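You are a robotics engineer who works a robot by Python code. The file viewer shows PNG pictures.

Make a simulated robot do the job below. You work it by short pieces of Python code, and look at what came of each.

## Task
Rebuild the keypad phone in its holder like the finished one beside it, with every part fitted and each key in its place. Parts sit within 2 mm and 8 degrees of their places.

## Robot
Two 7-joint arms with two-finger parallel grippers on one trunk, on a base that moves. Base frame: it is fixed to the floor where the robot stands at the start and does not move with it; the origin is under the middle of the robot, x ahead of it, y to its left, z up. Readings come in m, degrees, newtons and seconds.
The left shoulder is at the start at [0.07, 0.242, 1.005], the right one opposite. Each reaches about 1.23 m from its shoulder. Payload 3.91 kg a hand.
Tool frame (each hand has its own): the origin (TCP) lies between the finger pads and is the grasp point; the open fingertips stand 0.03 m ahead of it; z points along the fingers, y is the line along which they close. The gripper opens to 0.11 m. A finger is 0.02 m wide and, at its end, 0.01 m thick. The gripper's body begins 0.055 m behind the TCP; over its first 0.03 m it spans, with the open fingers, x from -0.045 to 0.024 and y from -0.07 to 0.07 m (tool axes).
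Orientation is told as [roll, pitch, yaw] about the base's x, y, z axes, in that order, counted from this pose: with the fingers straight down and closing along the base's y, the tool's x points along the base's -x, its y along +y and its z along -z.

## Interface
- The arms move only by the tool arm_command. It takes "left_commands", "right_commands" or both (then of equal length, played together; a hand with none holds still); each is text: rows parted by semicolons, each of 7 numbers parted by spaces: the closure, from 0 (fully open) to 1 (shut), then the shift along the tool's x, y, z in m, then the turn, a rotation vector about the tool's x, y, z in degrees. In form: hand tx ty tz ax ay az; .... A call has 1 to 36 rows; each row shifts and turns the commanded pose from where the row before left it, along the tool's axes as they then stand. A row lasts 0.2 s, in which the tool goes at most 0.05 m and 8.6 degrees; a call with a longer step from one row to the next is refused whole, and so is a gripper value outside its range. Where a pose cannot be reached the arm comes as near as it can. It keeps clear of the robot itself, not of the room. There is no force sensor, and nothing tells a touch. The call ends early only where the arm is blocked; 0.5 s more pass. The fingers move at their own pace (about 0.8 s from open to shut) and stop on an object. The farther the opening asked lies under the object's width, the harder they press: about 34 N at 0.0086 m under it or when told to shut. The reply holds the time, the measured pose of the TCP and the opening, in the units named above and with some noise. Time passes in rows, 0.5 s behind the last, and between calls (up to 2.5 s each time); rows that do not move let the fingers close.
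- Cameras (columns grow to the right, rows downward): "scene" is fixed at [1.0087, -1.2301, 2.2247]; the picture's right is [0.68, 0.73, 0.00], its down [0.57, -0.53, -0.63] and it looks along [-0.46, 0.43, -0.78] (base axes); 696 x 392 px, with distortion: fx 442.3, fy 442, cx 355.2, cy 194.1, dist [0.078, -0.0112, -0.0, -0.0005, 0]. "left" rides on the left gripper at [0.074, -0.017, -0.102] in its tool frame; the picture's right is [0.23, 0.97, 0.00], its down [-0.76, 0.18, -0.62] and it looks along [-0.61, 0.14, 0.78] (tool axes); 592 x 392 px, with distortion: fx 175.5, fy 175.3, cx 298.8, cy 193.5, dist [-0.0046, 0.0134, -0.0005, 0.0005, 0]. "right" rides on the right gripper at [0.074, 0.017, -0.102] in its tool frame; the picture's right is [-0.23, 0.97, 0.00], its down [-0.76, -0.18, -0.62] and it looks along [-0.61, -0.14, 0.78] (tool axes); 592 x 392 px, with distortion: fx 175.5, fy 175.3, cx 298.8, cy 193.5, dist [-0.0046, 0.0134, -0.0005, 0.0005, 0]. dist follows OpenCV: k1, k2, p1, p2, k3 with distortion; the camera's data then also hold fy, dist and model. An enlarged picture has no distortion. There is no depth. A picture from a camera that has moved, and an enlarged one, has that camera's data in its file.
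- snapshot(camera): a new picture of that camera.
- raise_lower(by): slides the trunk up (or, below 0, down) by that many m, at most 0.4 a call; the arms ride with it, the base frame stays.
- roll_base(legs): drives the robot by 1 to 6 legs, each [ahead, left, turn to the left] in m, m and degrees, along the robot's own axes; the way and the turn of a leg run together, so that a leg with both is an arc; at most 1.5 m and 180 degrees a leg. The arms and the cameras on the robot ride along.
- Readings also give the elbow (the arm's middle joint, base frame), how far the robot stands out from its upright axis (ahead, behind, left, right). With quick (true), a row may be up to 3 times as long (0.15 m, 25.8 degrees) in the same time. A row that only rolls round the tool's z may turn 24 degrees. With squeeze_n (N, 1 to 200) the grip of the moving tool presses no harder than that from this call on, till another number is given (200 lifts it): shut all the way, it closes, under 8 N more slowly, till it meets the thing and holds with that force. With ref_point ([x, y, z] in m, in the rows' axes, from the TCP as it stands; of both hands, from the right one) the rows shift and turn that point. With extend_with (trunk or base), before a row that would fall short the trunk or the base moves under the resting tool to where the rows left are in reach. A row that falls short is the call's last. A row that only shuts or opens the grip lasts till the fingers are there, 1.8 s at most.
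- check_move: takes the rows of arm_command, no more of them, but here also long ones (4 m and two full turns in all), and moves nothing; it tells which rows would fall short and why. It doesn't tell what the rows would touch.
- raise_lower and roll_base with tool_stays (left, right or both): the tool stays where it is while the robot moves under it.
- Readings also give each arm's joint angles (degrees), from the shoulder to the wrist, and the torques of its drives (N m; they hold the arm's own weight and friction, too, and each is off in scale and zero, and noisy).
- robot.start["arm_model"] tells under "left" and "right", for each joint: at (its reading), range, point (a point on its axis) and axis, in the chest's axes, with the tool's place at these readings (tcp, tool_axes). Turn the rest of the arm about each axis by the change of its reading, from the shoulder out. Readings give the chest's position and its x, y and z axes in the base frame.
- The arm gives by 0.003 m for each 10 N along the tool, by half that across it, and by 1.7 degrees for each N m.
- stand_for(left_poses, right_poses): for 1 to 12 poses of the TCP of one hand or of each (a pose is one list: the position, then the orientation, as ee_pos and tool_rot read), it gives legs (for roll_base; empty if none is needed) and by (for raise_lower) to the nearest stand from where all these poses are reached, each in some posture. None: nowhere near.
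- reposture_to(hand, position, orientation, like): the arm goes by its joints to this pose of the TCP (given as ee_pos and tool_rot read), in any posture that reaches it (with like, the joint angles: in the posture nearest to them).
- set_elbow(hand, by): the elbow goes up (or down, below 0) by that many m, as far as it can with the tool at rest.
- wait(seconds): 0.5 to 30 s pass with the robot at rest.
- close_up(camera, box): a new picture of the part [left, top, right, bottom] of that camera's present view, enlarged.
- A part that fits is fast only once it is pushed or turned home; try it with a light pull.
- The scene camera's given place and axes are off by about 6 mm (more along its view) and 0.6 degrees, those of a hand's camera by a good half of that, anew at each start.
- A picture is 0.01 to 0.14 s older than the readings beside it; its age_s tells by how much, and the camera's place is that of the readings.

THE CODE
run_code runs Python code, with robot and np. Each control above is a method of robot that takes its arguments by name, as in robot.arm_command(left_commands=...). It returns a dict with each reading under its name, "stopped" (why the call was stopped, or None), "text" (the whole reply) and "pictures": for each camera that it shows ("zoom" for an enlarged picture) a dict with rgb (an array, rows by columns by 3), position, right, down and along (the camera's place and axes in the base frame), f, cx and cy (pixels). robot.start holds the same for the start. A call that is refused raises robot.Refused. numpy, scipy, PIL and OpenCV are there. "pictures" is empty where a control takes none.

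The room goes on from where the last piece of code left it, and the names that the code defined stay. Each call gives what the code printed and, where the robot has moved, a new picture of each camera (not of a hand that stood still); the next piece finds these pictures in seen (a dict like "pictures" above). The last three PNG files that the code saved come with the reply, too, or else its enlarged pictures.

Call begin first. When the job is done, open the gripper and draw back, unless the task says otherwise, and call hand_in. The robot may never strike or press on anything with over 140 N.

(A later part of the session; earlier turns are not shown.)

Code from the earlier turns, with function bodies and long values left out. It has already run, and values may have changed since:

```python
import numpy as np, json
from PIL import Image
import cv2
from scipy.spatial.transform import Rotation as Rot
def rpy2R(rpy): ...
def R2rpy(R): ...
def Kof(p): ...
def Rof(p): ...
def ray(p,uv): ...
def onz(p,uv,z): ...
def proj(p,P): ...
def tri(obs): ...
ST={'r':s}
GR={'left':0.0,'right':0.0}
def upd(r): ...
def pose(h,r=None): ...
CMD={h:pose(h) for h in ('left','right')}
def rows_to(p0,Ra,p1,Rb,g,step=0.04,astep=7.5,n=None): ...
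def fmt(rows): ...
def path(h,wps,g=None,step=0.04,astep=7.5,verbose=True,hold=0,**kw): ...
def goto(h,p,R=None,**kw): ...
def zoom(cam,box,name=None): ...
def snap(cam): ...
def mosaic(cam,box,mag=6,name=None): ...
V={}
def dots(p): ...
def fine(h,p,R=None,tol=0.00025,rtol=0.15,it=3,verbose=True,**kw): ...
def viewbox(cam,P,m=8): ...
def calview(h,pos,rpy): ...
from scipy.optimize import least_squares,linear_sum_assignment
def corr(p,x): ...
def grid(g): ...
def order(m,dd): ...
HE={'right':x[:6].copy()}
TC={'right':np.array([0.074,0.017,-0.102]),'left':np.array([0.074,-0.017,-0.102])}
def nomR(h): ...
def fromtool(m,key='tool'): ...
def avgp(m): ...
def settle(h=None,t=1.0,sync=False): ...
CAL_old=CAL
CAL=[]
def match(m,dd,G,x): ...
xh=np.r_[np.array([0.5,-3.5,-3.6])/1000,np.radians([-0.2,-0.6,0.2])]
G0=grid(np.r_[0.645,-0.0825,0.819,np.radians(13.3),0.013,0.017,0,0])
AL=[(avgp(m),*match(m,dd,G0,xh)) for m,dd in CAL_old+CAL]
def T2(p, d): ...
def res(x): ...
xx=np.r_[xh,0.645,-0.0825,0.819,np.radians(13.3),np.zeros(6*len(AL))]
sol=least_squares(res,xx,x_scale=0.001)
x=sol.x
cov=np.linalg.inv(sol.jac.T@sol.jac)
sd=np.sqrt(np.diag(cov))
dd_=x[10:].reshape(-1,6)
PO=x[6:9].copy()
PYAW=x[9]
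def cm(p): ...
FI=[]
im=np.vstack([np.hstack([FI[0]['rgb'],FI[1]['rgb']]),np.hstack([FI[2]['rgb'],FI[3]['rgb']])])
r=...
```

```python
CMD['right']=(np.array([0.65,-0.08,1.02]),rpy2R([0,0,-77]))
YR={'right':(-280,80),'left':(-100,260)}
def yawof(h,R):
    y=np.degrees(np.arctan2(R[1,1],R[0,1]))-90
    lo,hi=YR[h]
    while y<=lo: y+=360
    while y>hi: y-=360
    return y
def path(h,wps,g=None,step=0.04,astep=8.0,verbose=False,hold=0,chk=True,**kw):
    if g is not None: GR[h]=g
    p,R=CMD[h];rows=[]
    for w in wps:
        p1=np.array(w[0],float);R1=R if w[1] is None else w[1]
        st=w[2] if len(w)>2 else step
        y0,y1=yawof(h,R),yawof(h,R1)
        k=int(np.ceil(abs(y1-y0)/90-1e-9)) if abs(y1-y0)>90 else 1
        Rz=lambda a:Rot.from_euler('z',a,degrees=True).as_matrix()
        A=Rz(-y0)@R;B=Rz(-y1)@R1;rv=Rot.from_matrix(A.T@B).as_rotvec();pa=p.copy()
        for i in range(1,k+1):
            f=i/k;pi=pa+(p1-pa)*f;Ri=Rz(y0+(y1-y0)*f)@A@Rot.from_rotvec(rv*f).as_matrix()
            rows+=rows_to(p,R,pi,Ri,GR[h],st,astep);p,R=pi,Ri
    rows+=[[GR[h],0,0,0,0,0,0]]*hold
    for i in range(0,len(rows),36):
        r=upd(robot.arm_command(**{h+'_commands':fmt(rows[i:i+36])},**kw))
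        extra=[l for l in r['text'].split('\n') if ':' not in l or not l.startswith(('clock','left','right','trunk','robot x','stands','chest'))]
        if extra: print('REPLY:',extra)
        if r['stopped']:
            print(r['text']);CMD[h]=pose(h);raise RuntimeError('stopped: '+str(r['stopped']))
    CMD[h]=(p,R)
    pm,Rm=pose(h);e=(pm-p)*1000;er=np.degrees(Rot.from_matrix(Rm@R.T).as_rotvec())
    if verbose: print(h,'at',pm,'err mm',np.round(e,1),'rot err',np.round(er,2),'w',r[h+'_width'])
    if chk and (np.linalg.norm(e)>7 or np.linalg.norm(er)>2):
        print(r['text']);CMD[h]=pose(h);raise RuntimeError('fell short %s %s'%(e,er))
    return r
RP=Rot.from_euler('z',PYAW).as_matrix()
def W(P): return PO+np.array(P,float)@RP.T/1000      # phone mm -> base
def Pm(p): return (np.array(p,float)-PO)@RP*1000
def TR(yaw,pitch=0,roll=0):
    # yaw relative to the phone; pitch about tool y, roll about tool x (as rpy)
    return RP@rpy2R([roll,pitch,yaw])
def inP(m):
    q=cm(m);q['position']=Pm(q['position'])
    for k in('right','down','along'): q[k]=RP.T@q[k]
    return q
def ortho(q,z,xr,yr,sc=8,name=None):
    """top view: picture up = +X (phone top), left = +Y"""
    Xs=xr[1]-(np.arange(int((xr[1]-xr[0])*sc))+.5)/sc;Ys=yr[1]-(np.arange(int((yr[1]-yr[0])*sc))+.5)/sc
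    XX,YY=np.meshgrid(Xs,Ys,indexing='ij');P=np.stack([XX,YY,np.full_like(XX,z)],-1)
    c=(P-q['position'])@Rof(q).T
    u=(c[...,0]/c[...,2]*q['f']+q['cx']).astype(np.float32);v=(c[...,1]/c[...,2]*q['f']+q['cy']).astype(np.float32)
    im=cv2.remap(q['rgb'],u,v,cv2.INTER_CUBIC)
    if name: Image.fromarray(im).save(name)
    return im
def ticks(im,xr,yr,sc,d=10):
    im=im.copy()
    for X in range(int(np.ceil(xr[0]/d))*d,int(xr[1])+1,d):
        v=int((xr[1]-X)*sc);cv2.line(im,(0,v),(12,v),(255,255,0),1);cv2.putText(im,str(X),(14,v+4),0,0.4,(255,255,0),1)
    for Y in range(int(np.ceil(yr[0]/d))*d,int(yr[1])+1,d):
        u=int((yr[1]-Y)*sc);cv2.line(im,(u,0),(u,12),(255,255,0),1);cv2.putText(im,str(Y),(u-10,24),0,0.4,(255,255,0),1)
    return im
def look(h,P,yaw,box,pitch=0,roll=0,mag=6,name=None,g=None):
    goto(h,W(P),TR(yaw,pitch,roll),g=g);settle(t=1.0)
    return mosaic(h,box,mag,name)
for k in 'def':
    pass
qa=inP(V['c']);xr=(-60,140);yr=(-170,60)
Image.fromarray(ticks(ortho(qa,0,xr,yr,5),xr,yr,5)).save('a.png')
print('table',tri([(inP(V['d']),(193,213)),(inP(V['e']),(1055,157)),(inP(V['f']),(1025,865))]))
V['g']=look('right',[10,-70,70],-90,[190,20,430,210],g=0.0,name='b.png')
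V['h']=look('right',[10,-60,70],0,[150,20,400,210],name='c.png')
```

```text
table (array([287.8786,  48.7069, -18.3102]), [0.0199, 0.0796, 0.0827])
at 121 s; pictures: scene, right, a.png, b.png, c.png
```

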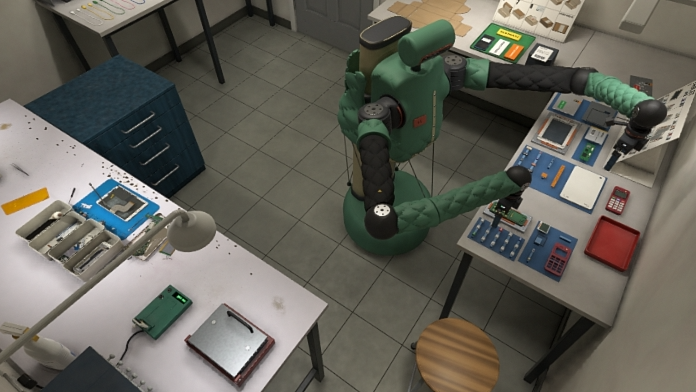

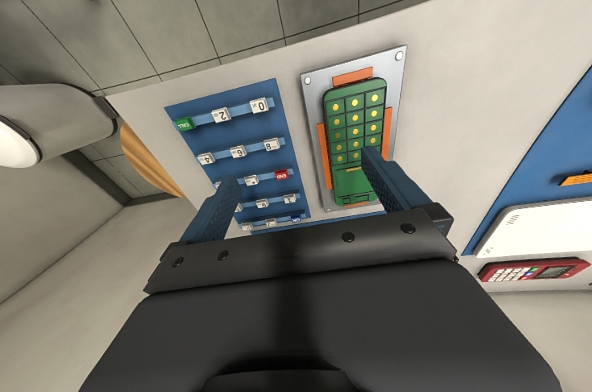

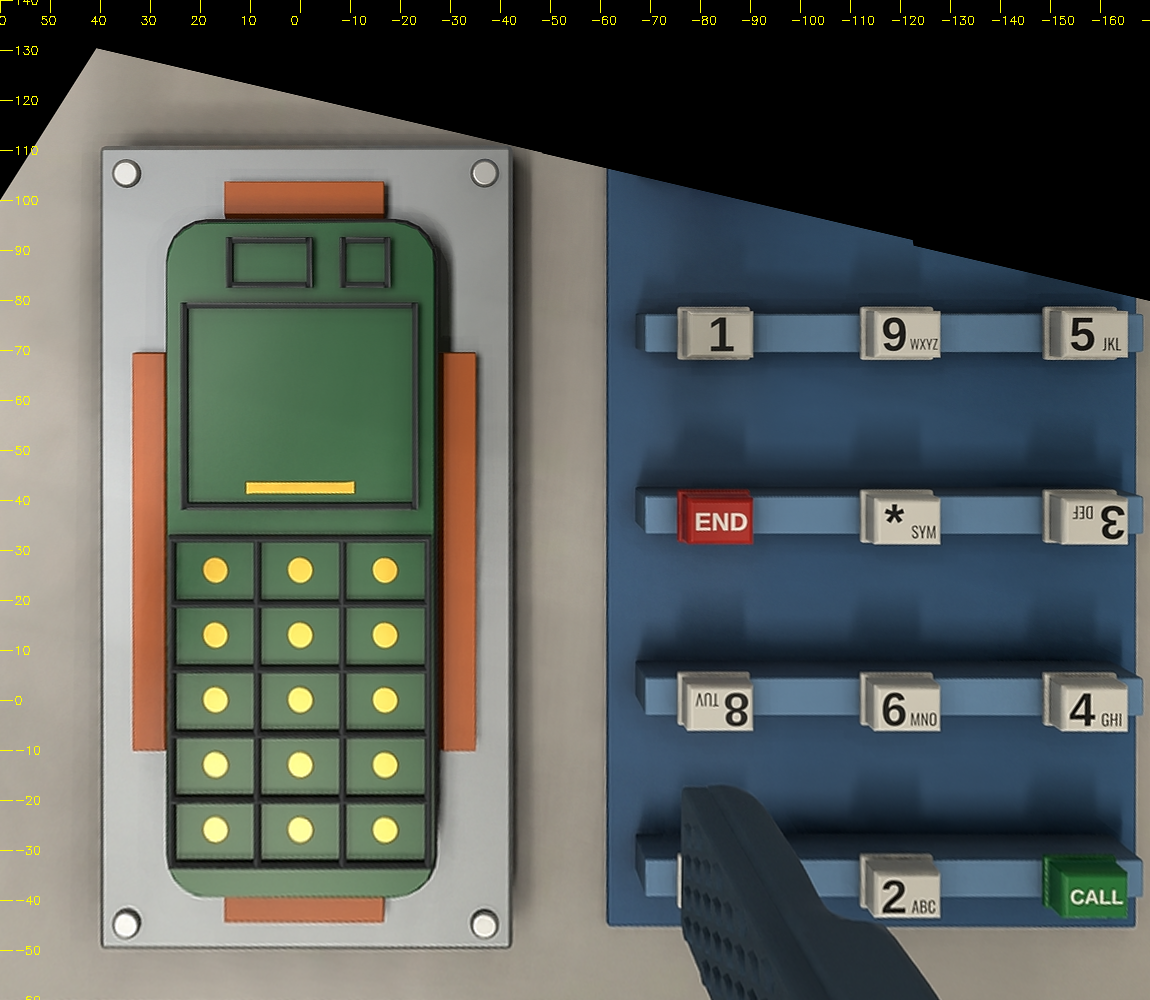

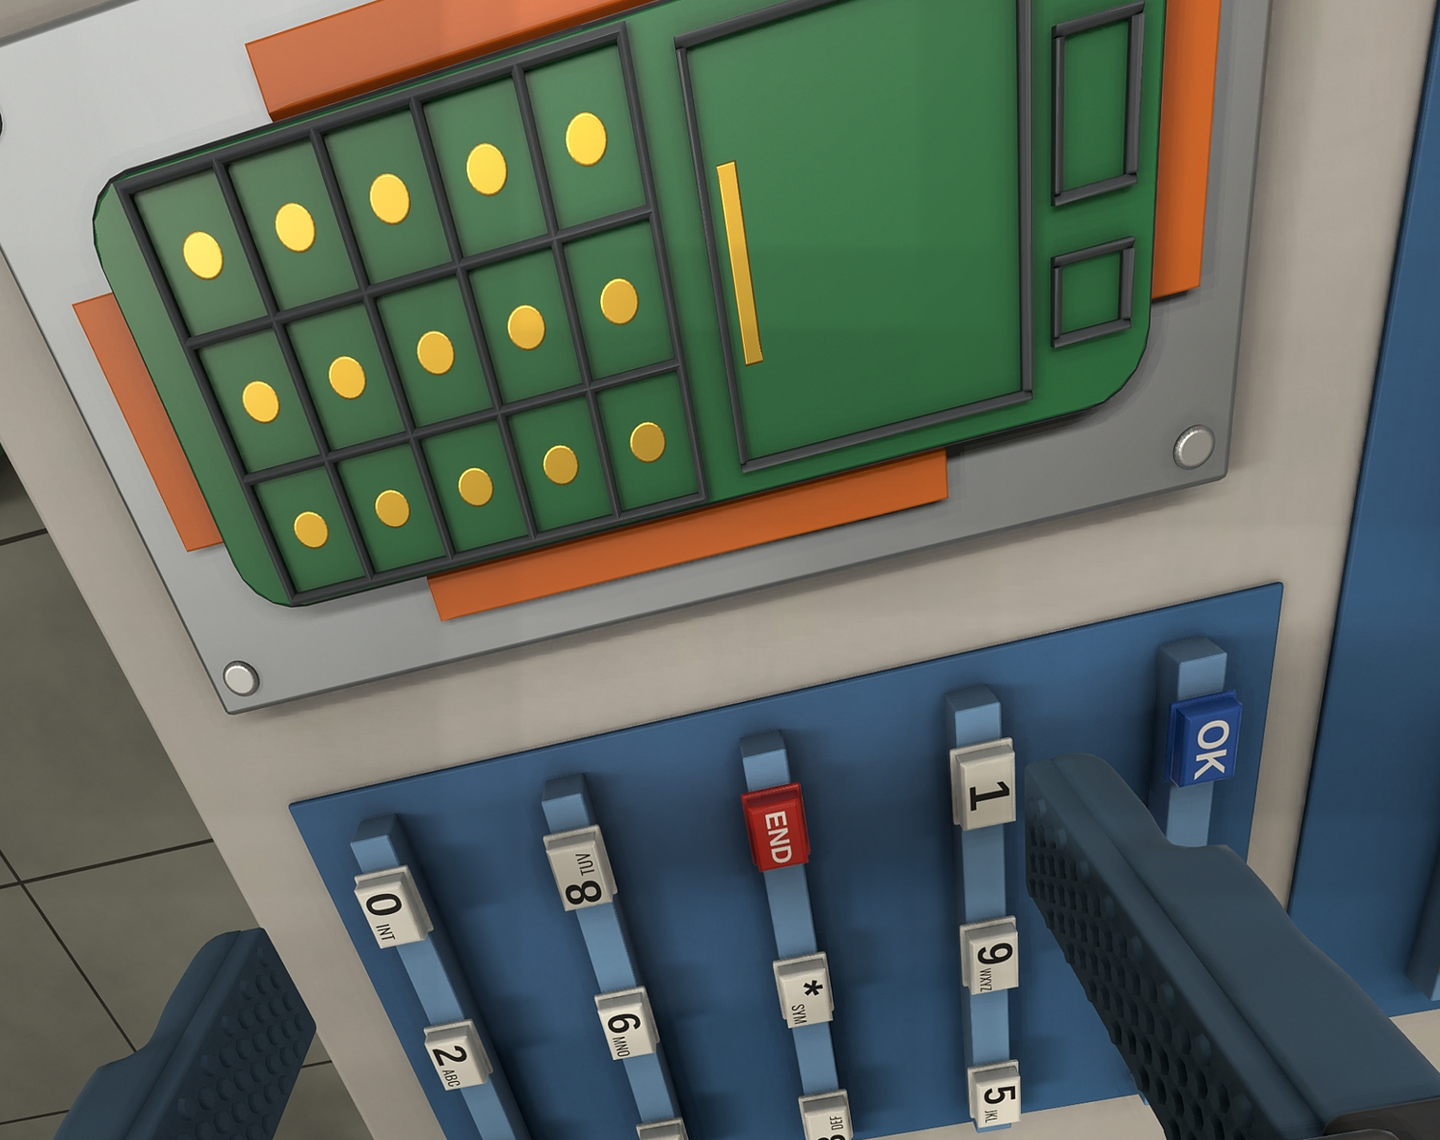

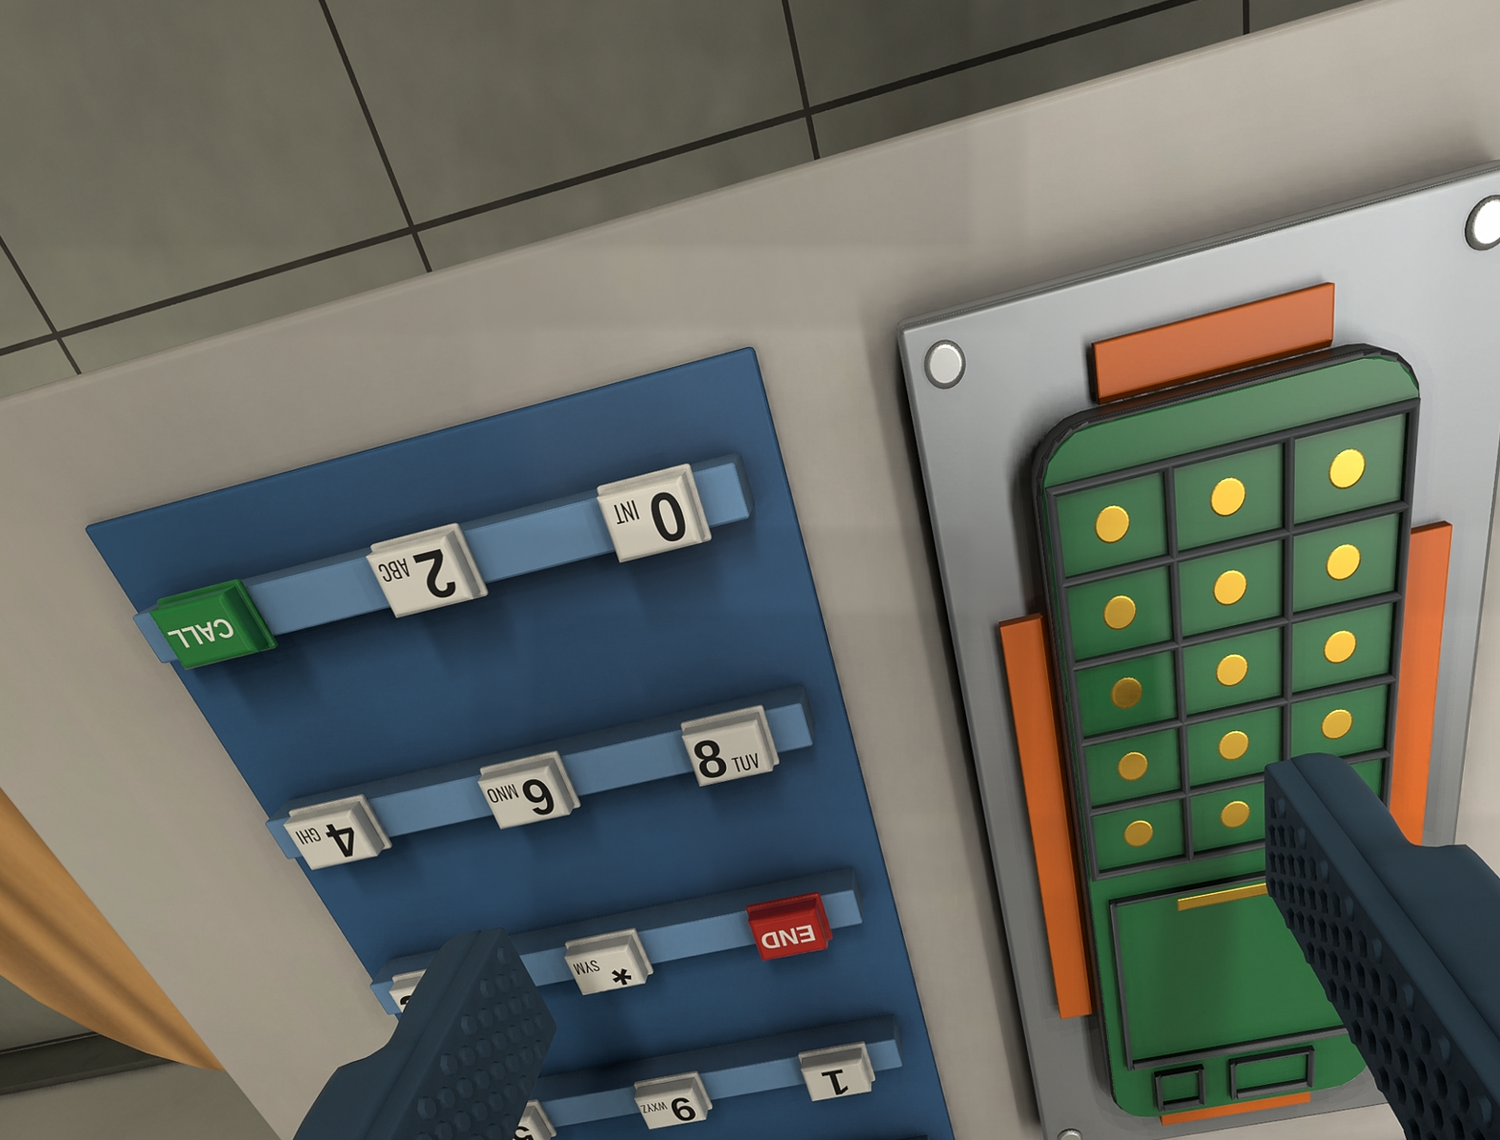

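```python
GD=np.array([[(i-2)*13,(1-j)*17,0.] for i in range(5) for j in range(3)])
def pj(q,P):
    c=(np.array(P,float).reshape(-1,3)-q['position'])@Rof(q).T
    return np.stack([c[:,0]/c[:,2]*q['f']+q['cx'],c[:,1]/c[:,2]*q['f']+q['cy']],1)
def pert(q,d):
    q=dict(q);q['position']=q['position']+d[:3]
    Rn=Rof(q)@Rot.from_rotvec(np.radians(d[3:6])).as_matrix().T
    q['right'],q['down'],q['along']=Rn;return q
def dotfit(q,verbose=True):
    dd=dots(q);uv=pj(q,GD);idx=[];pts=[]
    for i,u in enumerate(uv):
        k=np.argmin(np.linalg.norm(dd-u,axis=1))
        if np.linalg.norm(dd[k]-u)<12: idx.append(i);pts.append(dd[k])
    pts=np.array(pts)
    f=lambda d:np.r_[((pj(pert(q,d),GD[idx])-pts)/0.2).ravel(),d[:3]/0.5,d[3:]/0.1]
    s_=least_squares(f,np.zeros(6),loss='soft_l1')
    if verbose: print(len(idx),s_.x,(s_.fun[:-6]*0.2).std())
    return pert(q,s_.x)
Q={k:dotfit(inP(V[k])) for k in 'acgh'}
def crop(q,P,rad=70,sc=4,segs=None,pts=None):
    u=pj(q,P)[0];x0,y0=int(u[0]-rad),int(u[1]-rad)
    M=np.array([[sc,0,-x0*sc+(sc-1)/2],[0,sc,-y0*sc+(sc-1)/2]],float)
    im=cv2.warpAffine(q['rgb'],M,(2*rad*sc,2*rad*sc),flags=cv2.INTER_CUBIC)
    if segs is not None:
        for sg in segs:
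            a,b=pj(q,np.array([sg[0],sg[1]]))@M[:,:2].T+M[:,2]
            cv2.line(im,tuple(np.round(a*16).astype(int)),tuple(np.round(b*16).astype(int)),(255,0,255),1,cv2.LINE_AA,4)
    if pts is not None:
        for a in pj(q,pts)@M[:,:2].T+M[:,2]: cv2.circle(im,tuple(np.round(a*16).astype(int)),40,(255,0,255),1,cv2.LINE_AA,4)
    cv2.putText(im,'%d,%d x%d'%(x0,y0,sc),(3,14),0,0.5,(255,255,0),1)
    return im
def save(ims,name,nc=3):
    while len(ims)%nc: ims=ims+[np.zeros_like(ims[0])]
    Image.fromarray(np.vstack([np.hstack(ims[i:i+nc]) for i in range(0,len(ims),nc)])).save(name)
for k in Q: print(k,Q[k]['position'])
save([crop(Q[k],[1,-80,-7],65,4) for k in 'acgh']+[crop(Q['h'],[-35,-116,-7],65,4),crop(Q['c'],[73,-116,-7],65,4)],'a.png')
```

```text
15 [-0.0677  0.3719  0.7208  0.0136  0.0029  0.0081] 0.10021165054917906
11 [ 0.1791 -0.1463  0.0763  0.0409  0.0464 -0.0775] 0.2383515356864293
15 [ 0.4726  0.1125 -0.7972  0.0347 -0.0095 -0.0374] 0.1865453355599341
14 [ 0.7449 -0.0739 -0.5342 -0.0544  0.1171  0.0109] 0.1128045986519683
a [-48.8503  -0.4693 223.911 ]
c [ 82.0927 -23.3322 195.4162]
g [ 31.2279   7.5019 172.6503]
h [-67.8101 -42.2437 171.4141]
at 121 s; pictures: a.png
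```

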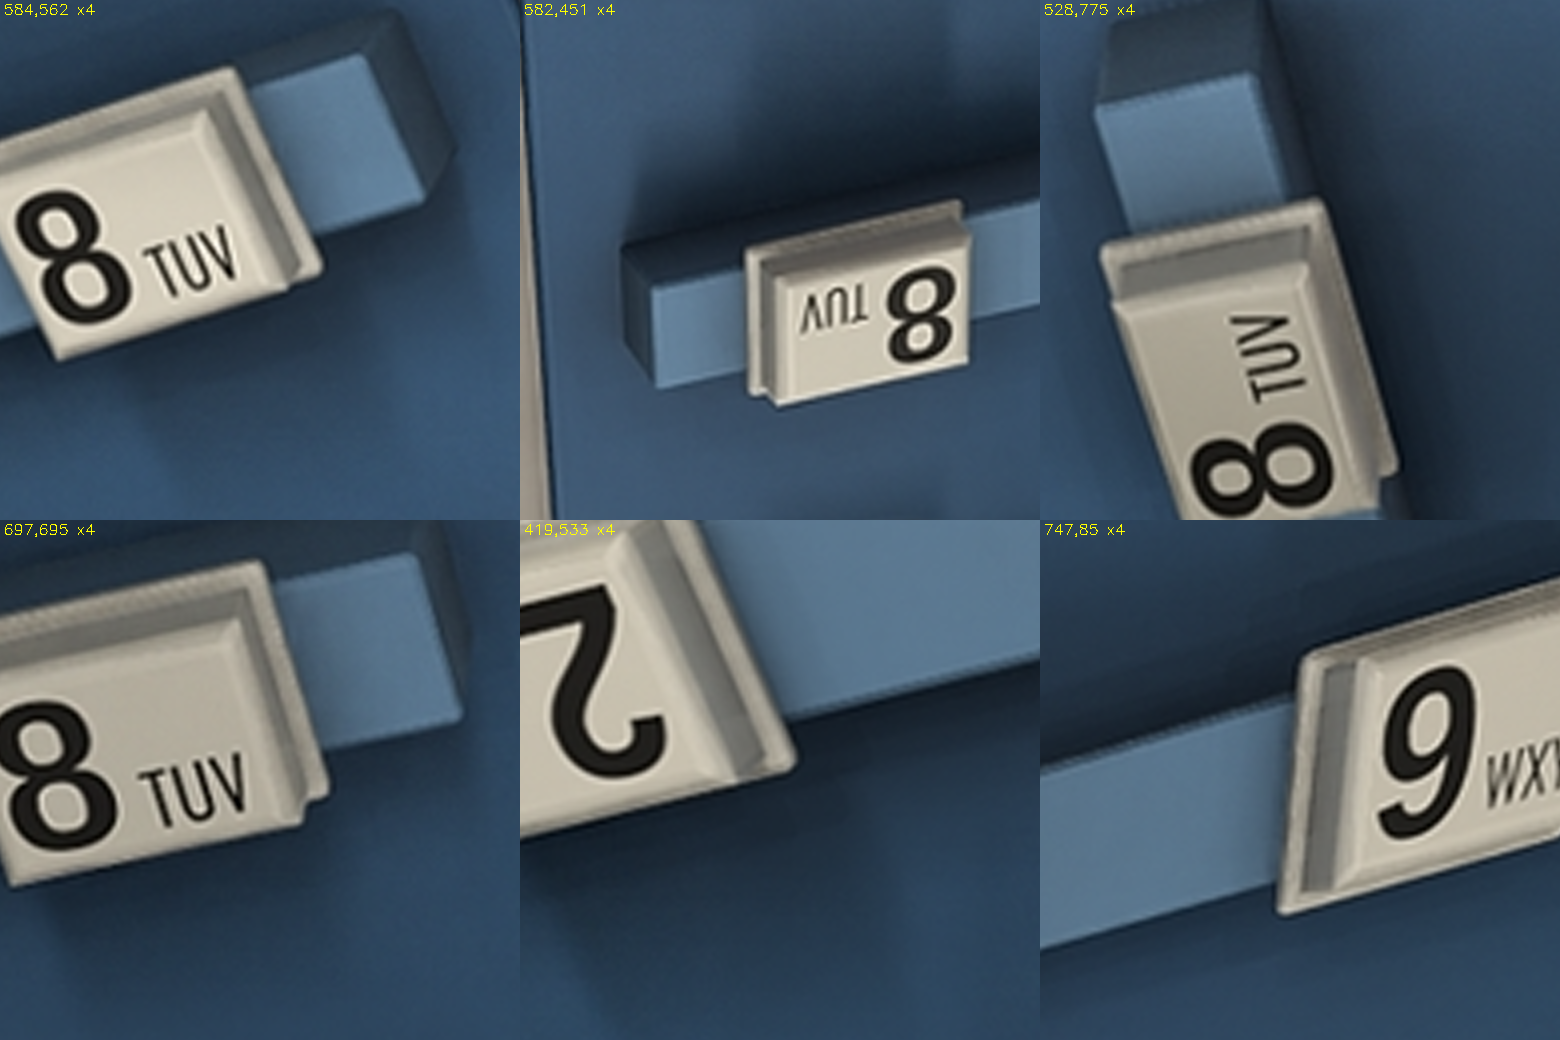

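```python
org={'a':(584,562),'c':(582,451),'g':(528,775),'h':(697,695)}
def cp(k,uv,sc=4): return (Q[k],(org[k][0]+(uv[0]-(sc-1)/2)/sc,org[k][1]+(uv[1]-(sc-1)/2)/sc))
for nm,a,h,g,c in [('F1',(233,68),(260,42),(62,245),(230,393)),('F2',(322,272),(328,275),(282,200),(228,250)),('cap1',(205,112),(238,100),(88,315),(270,395)),('cap2',(277,287),(290,300),(258,278),(270,283)),('V',(233,277),(241,288),(246,320),(288,295)),('rail1',(361,55),(412,33),(56,108),(137,387)),('rail2',(424,200),(462,196),(212,73),(132,287))]:
    print(nm,tri([cp('a',a),cp('h',h),cp('g',g),cp('c',c)]))
print('mat',tri([(Q['a'],(597,274)),(Q['h'],(752,347)),(Q['g'],(290,803))]))
print('mat',tri([(Q['a'],(901,1028)),(Q['g'],(1283,583))]))
print('mat',tri([(Q['a'],(88,467)),(Q['h'],(86,527))]))
print('screw',tri([(Q['a'],(739,271)),(Q['h'],(945,363)),(Q['g'],(239,678)),(Q['c'],(520,694))]))
print('screw',tri([(Q['a'],(975,968)),(Q['g'],(1192,447)),(Q['c'],(426,57))]))
print('screw',tri([(Q['a'],(1157,115)),(Q['c'],(310,737))]))
print('screw',tri([(Q['a'],(1257,900)),(Q['c'],(92,167))]))
print('orange',tri([(Q['a'],(824,493)),(Q['h'],(1000,624)),(Q['g'],(441,620)),(Q['c'],(499,599))]))
print('orange',tri([(Q['a'],(942,850)),(Q['h'],(1060,1017)),(Q['g'],(947,497)),(Q['c'],(451,279))]))
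print('orange',tri([(Q['a'],(855,243)),(Q['h'],(1094,344)),(Q['g'],(187,551)),(Q['c'],(458,707))]))
print('orange',tri([(Q['a'],(1050,948)),(Q['g'],(1199,286)),(Q['c'],(332,102))]))
print('plate',tri([(Q['a'],(700,245)),(Q['h'],(902,330)),(Q['g'],(229,712)),(Q['c'],(537,703))]))
print('wall x',tri([(Q['a'],(1046,468)),(Q['h'],(1288,530)),(Q['g'],(276,319))]))
```

```text
F1 (array([ -8.2364, -77.511 ,  -7.9274]), [0.05, 0.0412, 0.1991, 0.2072])
F2 (array([  2.478 , -77.5574,  -7.762 ]), [0.0162, 0.0375, 0.2258, 0.2047])
cap1 (array([ -7.2749, -78.8416,  -3.8463]), [0.3491, 0.473, 0.3628, 0.5367])
cap2 (array([  1.3384, -78.7093,  -2.7999]), [0.2217, 0.1604, 0.1301, 0.4785])
V (array([  0.2308, -80.3924,  -2.5499]), [0.0374, 0.0543, 0.0514, 0.0587])
rail1 (array([ -6.7531, -71.2121,  -9.1539]), [0.0587, 0.0592, 0.1272, 0.1277])
rail2 (array([  0.8141, -71.0982,  -9.056 ]), [0.0868, 0.1221, 0.0905, 0.1313])
mat (array([-57.5669, -65.3795, -20.9632]), [0.1084, 0.0991, 0.0731])
mat (array([128.1658, -65.3776, -19.9045]), [0.0678, 0.0678])
mat (array([ -57.4957, -180.0774,  -19.2294]), [0.1449, 0.1449])
screw (array([-50.4298, -37.3743,  -8.48  ]), [0.2266, 0.0182, 0.1485, 0.1065])
screw (array([106.4187, -37.3544,  -8.8487]), [0.1589, 0.0687, 0.0958])
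screw (array([-50.4703,  37.3182,  -8.438 ]), [0.0479, 0.0479])
screw (array([106.5913,  37.4995,  -8.8141]), [0.0204, 0.0204])
orange (array([-13.1685, -35.2279,  -5.9943]), [0.1496, 0.226, 0.2703, 0.2705])
orange (array([ 68.8307, -35.3546,  -6.2833]), [0.1088, 0.1865, 0.2329, 0.1829])
orange (array([-48.384 , -16.2921,  -5.6598]), [0.0423, 0.2398, 0.2912, 0.3801])
orange (array([104.3287, -16.5511,  -6.3254]), [0.2124, 0.2811, 0.3406])
plate (array([-55.6136, -42.6467,  -9.2468]), [0.2304, 0.0627, 0.2975, 0.1978])
wall x (array([-15.4748,   7.4348,   8.5881]), [7.499, 6.1559, 1.8449])
at 121 s; pictures: none, as the robot has not moved
```

```python
from scipy.ndimage import map_coordinates,gaussian_filter
# camera <-> tool (mm)
def cam_in_tool(h):
    x=HE[h];Rn=nomR(h);return TC[h]*1000+Rn.T@x[:3]*1000,Rot.from_rotvec(x[3:6]).as_matrix()@Rn
def toolq(q):
    c,Rc=cam_in_tool(q['cam']);Rt=Rof(q).T@Rc   # columns = tool axes in the phone frame
    return q['position']-Rt@c,Rt
def tcam(m):
    c,Rc=cam_in_tool(m['cam']);q=dict(m);q['position']=c;q['right'],q['down'],q['along']=Rc;return q
ims=[]
for m in [V['h']]+FI[:3]:
    q=tcam(m);w=m['width']*500
    for sg in(-1,1):
        segs=[([10,sg*w,30],[-10,sg*w,30]),([10,sg*w,30],[10,sg*w,10]),([-10,sg*w,30],[-10,sg*w,10]),([10,sg*w,30],[10,sg*(w+10),30])]
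        q2=dict(q);q2['rgb']=(255*(q['rgb']/255.)**0.6).astype(np.uint8)
        ims.append(crop(q2,[3,sg*w,30],65,3,segs))
save(ims,'a.png',4)
```

```text
at 121 s; pictures: a.png
```

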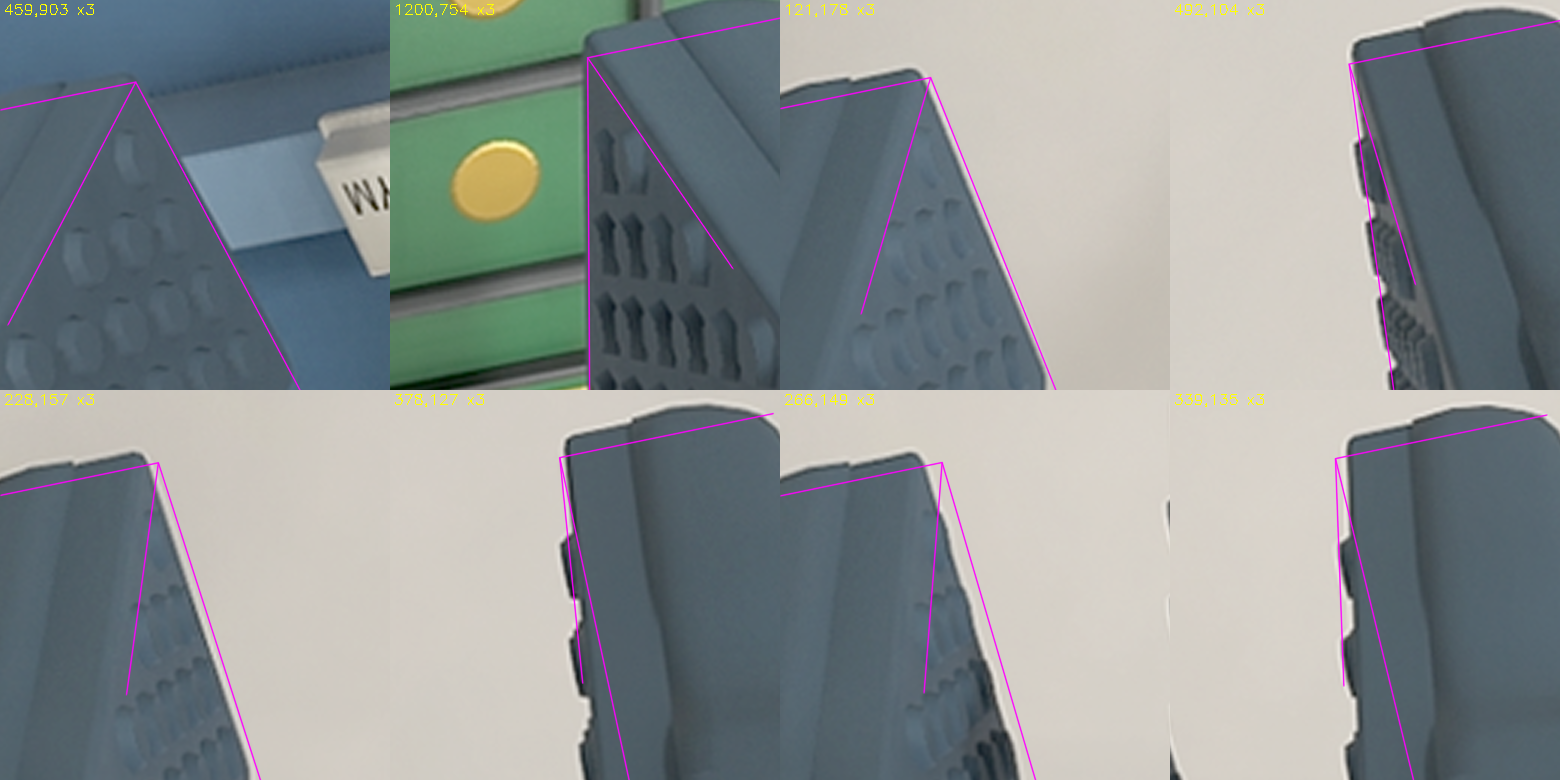

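```python
FO=[(V['h'],-1,(502.7,927.3)),(V['h'],1,(1264.7,766)),(FI[0],-1,(166.7,200)),(FI[0],1,(552,117.3)),(FI[1],-1,(275.3,176.7)),(FI[1],1,(436,142.7)),(FI[2],-1,(312,168.7)),(FI[2],1,(397.7,150.7))]
WN=[110,110,55,55,22,22,11,11]
def fres(xh,fp):
    c=TC['right']*1000+nomR('right').T@xh[:3]*1000;Rc=Rot.from_rotvec(xh[3:6]).as_matrix()@nomR('right');o=[]
    for (m,sg,uv),w in zip(FO,WN):
        q=dict(m);q['position']=c;q['right'],q['down'],q['along']=Rc
        o.append(pj(q,[fp[0],sg*(w/2+fp[2]),fp[1]])[0]-uv)
    return np.array(o).ravel()
s_=least_squares(lambda f:fres(HE['right'],f),[10,30,0.5]);print(s_.x,s_.fun)
def res(x):
    G=grid(np.r_[x[6:10],0.013,0.017,0,0]);out=[]
    for k,(m,idx,pts) in enumerate(AL):
        d=x[13+6*k:19+6*k]
        out.append(((proj(corr(corr(m,d),x[:6]),G[idx])-pts)/0.2).ravel())
        out.append(d/np.r_[[0.0005]*3,[np.radians(0.1)]*3])
    out.append(fres(x[:6],x[10:13]*1000)/0.5);out.append((x[10:12]*1000-[10,30])/[0.5,0.3])
    return np.concatenate(out)
xx=np.r_[HE['right'],PO,PYAW,0.01,0.03,0.0005,np.zeros(6*len(AL))]
sol=least_squares(res,xx,x_scale=0.001);x=sol.x
cov=np.linalg.inv(sol.jac.T@sol.jac);sd=np.sqrt(np.diag(cov))
print(x[:3]*1000,np.degrees(x[3:6]),x[6:9],np.degrees(x[9]),x[10:13]*1000,sol.fun.std())
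print(sd[:3]*1000,np.degrees(sd[3:6]),sd[6:9]*1000,np.degrees(sd[9]),sd[10:13]*1000)
print(fres(x[:6],x[10:13]*1000))
```

```text
[10.1801 31.2705  0.5336] [-1.3652 -2.1472  3.1618  0.5278  1.0649 -1.3576  2.0489  1.4048  2.3019 -0.7873  0.45    0.3407  2.9055 -0.5069  0.2982  0.2979]
[ 0.5815 -2.0464 -4.9776] [-0.4097 -0.5355 -0.1799] [ 0.645  -0.0824  0.8199] 12.978211619005956 [ 9.691  30.123   0.7571] 0.6839450116435895
[0.1233 0.2375 0.2773] [0.0335 0.0458 0.039 ] [0.1208 0.1203 0.3535] 0.05350262566516731 [0.1434 0.294  0.0409]
[-0.3796 -0.4324 -0.0284 -0.8646  0.1007 -0.1482  0.4652  0.7333  0.1881  0.0938 -0.1273  0.0684  0.4126  0.2603  0.0626  0.1534]
at 121 s; pictures: none, as the robot has not moved
```

```python
HE['right']=x[:6].copy();PO=x[6:9].copy();PYAW=x[9];RP=Rot.from_euler('z',PYAW).as_matrix()
def feats(q):
    if 'ft' not in q:
        f=q['rgb'].astype(np.float32);R_,G_,B_=f[...,0],f[...,1],f[...,2]
        L=0.3*R_+0.59*G_+0.11*B_
        q['ft']={'L':cv2.GaussianBlur(L,(0,0),0.7),'RB':cv2.GaussianBlur(R_-B_,(0,0),0.7),'RG':cv2.GaussianBlur(R_-G_,(0,0),0.7),'R':cv2.GaussianBlur(R_,(0,0),0.7),'G':cv2.GaussianBlur(G_,(0,0),0.7),'B':cv2.GaussianBlur(B_,(0,0),0.7),'ok':(f.sum(2)>0)}
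        q['ft']['ok']=cv2.erode(q['ft']['ok'].astype(np.uint8),np.ones((17,17),np.uint8),borderValue=0)>0
    return q['ft']
def hit(o,P,lo,hi,eps=0.4):
    d=P-o;Ln=np.linalg.norm(d,axis=1);d=d/Ln[:,None]
    with np.errstate(divide='ignore',invalid='ignore'):
        t1=(np.array(lo)-o)/d;t2=(np.array(hi)-o)/d
    tn=np.minimum(t1,t2).max(1);tf=np.maximum(t1,t2).min(1)
    return (tn<tf)&(tf>0)&(tn<Ln-eps)
def occluded(q,P,boxes,tboxes=(),mg=1.2):
    o=q['position'];bad=np.zeros(len(P),bool)
    for lo,hi in boxes: bad|=hit(o,P,lo,hi)
    t,Rt=toolq(q);Pt=(P-t)@Rt;ot=(o-t)@Rt;w=q['width']*500
    fb=[]
    for sg in(-1,1):
        ys=sorted([sg*(w-mg*0.5),sg*(w+11+mg)]);fb.append(([-10-mg,ys[0],10],[10.5+mg,ys[1],30+mg*0.7]))
        ys=sorted([sg*(w-mg*0.5),sg*(w+17+mg)]);fb.append(([-13-mg,ys[0],-60],[13+mg,ys[1],12]))
    fb.append(([-50,-80,-70],[27,80,-50]))
    for lo,hi in list(fb)+list(tboxes): bad|=hit(ot,Pt,lo,hi)
    return bad
def search(q,P,T,N,ft,pol,rng,thr=3.0):
    """P points, T tangents, N inward directions (3D). returns ok, uv, image normal"""
    F=feats(q);u=pj(q,P);t=pj(q,P+0.1*T)-u;t/=np.linalg.norm(t,axis=1)[:,None]
    n=np.stack([-t[:,1],t[:,0]],1);sg=np.sign(((pj(q,P+0.1*N)-u)*n).sum(1));n=n*sg[:,None]
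    Hh,Ww=F['L'].shape
    ok=(u[:,0]>0)&(u[:,0]<Ww-1)&(u[:,1]>0)&(u[:,1]<Hh-1)&(((P-q['position'])@q['along'])>0)
    ok[ok]=F['ok'][u[ok,1].astype(int),u[ok,0].astype(int)]
    ss=np.arange(-rng-1,rng+1.01,0.25);tt=np.array([-3,-1.5,0,1.5,3])
    pts=u[:,None,None]+ss[None,:,None,None]*n[:,None,None]+tt[None,None,:,None]*t[:,None,None]
    pts=np.nan_to_num(pts)
    pr=map_coordinates(F[ft],[pts[...,1],pts[...,0]],order=1,mode='nearest').mean(2)
    g=(pr[:,6:]-pr[:,:-6])/1.5;sc=ss[3:-3]
    g=np.abs(g) if pol==0 else g*pol
    k=np.argmax(g*(1-0.25*(sc/max(rng,1))**2),1);ok&=(k>0)&(k<len(sc)-1);k=np.clip(k,1,len(sc)-2);i=np.arange(len(P))
    a,b,c=g[i,k-1],g[i,k],g[i,k+1];off=np.clip(0.5*(a-c)/np.minimum(a-2*b+c,-1e-6),-1,1)
    ok&=b>thr
    return ok,u+(sc[k]+0.25*off)[:,None]*n,n
# landmark lines: name, axis along (0:X,1:Y), coord, z, list of ranges, inward sign, feature, polarity
LM=[]
def addl(nm,ax,c,z,rg,inw,ft,pol): LM.append(dict(nm=nm,ax=ax,c=c,z=z,rg=rg,inw=inw,ft=ft,pol=pol))
addl('mat-x',1,-57.5,-20.3,[(-178,-67)],1,'R',-1);addl('mat+x',1,128.2,-20.3,[(-178,-67)],-1,'R',-1)
addl('mat+y',0,-65.4,-20.3,[(-55,126)],-1,'R',-1);addl('mat-y',0,-180.3,-20.3,[(-55,126)],1,'R',-1)
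RX=[-39,-3,33,69,105];KY=[-85,-123,-161]
for i,X in enumerate(RX):
    for sg in(-1,1): addl('rail%d%+d'%(i,sg),1,X+sg*3.8,-9.1,[(-173,-72.5)],-sg,'L',1)
    addl('rail%de'%i,0,-71.1,-9.1,[(X-2.5,X+2.5)],-1,'L',1)
for sg in(-1,1):
    addl('or_y%+d'%sg,0,sg*35.3,-6.1,[(-12,68)],-sg,'RB',1)
    addl('or_a%+d'%sg,1,-13.1,-6.1,[sorted((sg*30.5,sg*34.5))],1,'RB',1);addl('or_b%+d'%sg,1,68.9,-6.1,[sorted((sg*30.5,sg*34.5))],-1,'RB',1)
    addl('or_c%+d'%sg,0,sg*16.4,-6.1,[(-47.5,-43.5)],-sg,'RB',1);addl('or_d%+d'%sg,0,sg*16.4,-6.1,[(99.5,103.5)],-sg,'RB',1)
    addl('gs_x%+d'%sg,1,42.5+sg*1.2,0,[(-10,10)],-sg,'R',1)
addl('or_bot',1,-48.4,-6.1,[(-15.5,15.5)],1,'RB',1);addl('or_top',1,104.3,-6.1,[(-15.5,15.5)],-1,'RB',1)
CI=[dict(nm='dot%d'%i,c=GD[i].copy(),r=2.45,ft='R',pol=1) for i in range(15)]
for X in(-50.45,106.5):
    for Y in(-37.4,37.4): CI.append(dict(nm='screw',c=np.array([X,Y,-8.6]),r=2.3,ft='L',pol=1))
KEYS={'0':(0,0,0),'2':(0,1,0),'CALL':(0,2,0),'8':(1,0,1),'6':(1,1,0),'4':(1,2,0),'END':(2,0,0),'*':(2,1,0),'3':(2,2,1),'1':(3,0,0),'9':(3,1,0),'5':(3,2,0),'OK':(4,0,0),'7':(4,1,1),'#':(4,2,0)}
LAY=[['*','0','#'],['7','8','9'],['4','5','6'],['1','2','3'],['CALL','OK','END']]
CELL={LAY[i][j]:np.array([(i-2)*13,(1-j)*17.]) for i in range(5) for j in range(3)}
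BOX={k:([RX[a]-6.5,KY[b]-8.5,-9.5],[RX[a]+6.5,KY[b]+8.5,-2.2]) for k,(a,b,_) in KEYS.items()}
BOX['body']=([-41.5,-28.3,-9],[97.5,28.3,-0.6])
for i,X in enumerate(RX): BOX['rail%d'%i]=([X-3.7,-175,-21],[X+3.7,-71.2,-9.6])
def lm_samples(skip=()):
    out=[]
    for k,l in enumerate(LM):
        if l['nm'].startswith(tuple(skip)): continue
        s_=np.concatenate([np.linspace(a,b,max(2,int((b-a)/2)+1)) for a,b in l['rg']]);ax=l['ax']
        P=np.zeros((len(s_),3));P[:,ax]=s_;P[:,1-ax]=l['c'];P[:,2]=l['z']
        T=np.zeros_like(P);T[:,ax]=1;N=np.zeros_like(P);N[:,1-ax]=l['inw']
        out.append((('l',k),P,T,N,l['ft'],l['pol']))
    for k,c in enumerate(CI):
        if c['nm'].startswith(tuple(skip)): continue
        a=np.arange(16)*np.pi/8;U=np.stack([np.cos(a),np.sin(a),0*a],1)
        out.append((('c',k),c['c']+c['r']*U,np.stack([-np.sin(a),np.cos(a),0*a],1),-U,c['ft'],c['pol']))
    return out
def lm_obs(q,rng,tboxes=(),skip=()):
    S_=lm_samples(skip);allP=np.vstack([s_[1] for s_ in S_]);occ=occluded(q,allP,BOX.values(),tboxes);i=0;O=[]
    for id_,P,T,N,ft,pol in S_:
        v=~occ[i:i+len(P)];i+=len(P)
        if not v.any(): continue
        ok,uv,n=search(q,P[v],T[v],N[v],ft,pol,rng)
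        if ok.sum()>=2: O.append((id_,P[v][ok],uv[ok],n[ok],N[v][ok]))
    return O
def track(m,tboxes=(),skip=(),verbose=False,q0=None):
    qp=inP(m);feats(qp);q=qp if q0 is None else q0;d=np.zeros(6);k=m['f']/1053
    for rng in(9*k+1,4,2.5):
        O=lm_obs(q,rng,tboxes,skip)
        P=np.vstack([o[1] for o in O]);uv=np.vstack([o[2] for o in O]);n=np.vstack([o[3] for o in O])
        def f(d):
            e=((pj(pert(qp,d),P)-uv)*n).sum(1);c=max(0.5,rng/5)
            return np.r_[np.sign(e)*c*np.sqrt(np.log1p((e/c)**2))/1.0,d[:3]/0.6,d[3:]/0.12]
        d=least_squares(f,d).x;q=pert(qp,d)
    e=((pj(q,P)-uv)*n).sum(1);q['fit']=(len(P),float(np.median(np.abs(e))),float((np.abs(e)<1).mean()));q['d']=d;q['O']=O
    if verbose: print('track n=%d med=%.2f inl=%.2f'%q['fit'],np.round(d,2))
    return q
for k in 'acgh': Q[k]=track(V[k],verbose=True)
SV=[]
for P,yaw,box in [([0,-120,55],-90,[190,20,430,210]),([70,-120,55],-90,[190,20,430,210]),([30,-40,70],-90,[190,20,430,210]),([30,-100,70],-180,[180,20,420,210]),([30,-60,70],-270,[190,20,430,210]),([30,-110,60],-270,[190,20,430,210]),([60,-80,80],0,[170,20,410,210])]:
    if yaw==-270: print(robot.check_move(right_commands=fmt([[0,0,0,0,0,0,5]]))['text'][:200])
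    m=look('right',P,yaw,box);SV.append(m);q=track(m,verbose=True);print(ST['r']['right_joint angles'])
im=q['rgb'].copy()
for o in q['O']:
    for u in o[2]: cv2.circle(im,tuple(np.round(u).astype(int)),1,(255,0,255),-1)
Image.fromarray(im).save('a.png')
```

```text
track n=730 med=0.30 inl=0.83 [-0.48 -0.74 -0.11  0.19 -0.16  0.02]
track n=619 med=0.35 inl=0.92 [-0.01  0.48  0.15 -0.03 -0.04  0.05]
track n=545 med=0.29 inl=0.71 [ 0.65  0.43 -1.1  -0.1   0.23 -0.05]
track n=484 med=0.32 inl=0.87 [ 0.02 -0.87 -1.55  0.16 -0.16 -0.01]
track n=281 med=0.16 inl=0.78 [-0.03 -0.51 -2.16  0.05 -0.25 -0.03]
[101.7, 51.5, -96.1, 118.7, -82.8, 89.0, -36.3]
track n=199 med=0.08 inl=0.84 [-0.59 -0.03  0.2  -0.02  0.05 -0.05]
[100.6, 46.4, -96.0, 109.2, -83.1, 89.0, -40.6]
track n=563 med=0.23 inl=0.83 [ 0.06  0.21 -1.09 -0.29  0.03 -0.03]
[101.7, 42.4, -94.9, 115.4, -81.5, 88.9, -30.4]
track n=364 med=0.60 inl=0.69 [-0.2  -0.39 -0.64  0.31 -0.13  0.16]
[105.5, 47.2, -99.6, 114.7, -80.3, 87.3, 53.4]
every row is in reach
track n=416 med=0.16 inl=0.97 [ 0.57 -0.15 -1.1   0.04  0.07 -0.01]
[108.9, 43.3, -103.7, 115.1, -78.2, 83.6, 146.6]
every row is in reach
track n=243 med=0.24 inl=0.94 [-0.61  0.6  -1.99  0.24 -0.41 -0.06]
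[108.6, 47.7, -104.9, 114.7, -79.4, 83.8, 141.8]
track n=533 med=0.37 inl=0.79 [-0.25 -0.38 -1.76  0.23 -0.19 -0.07]
[99.7, 43.9, -91.7, 110.7, -82.2, 91.9, -126.2]
at 147 s; pictures: scene, right, a.png
```

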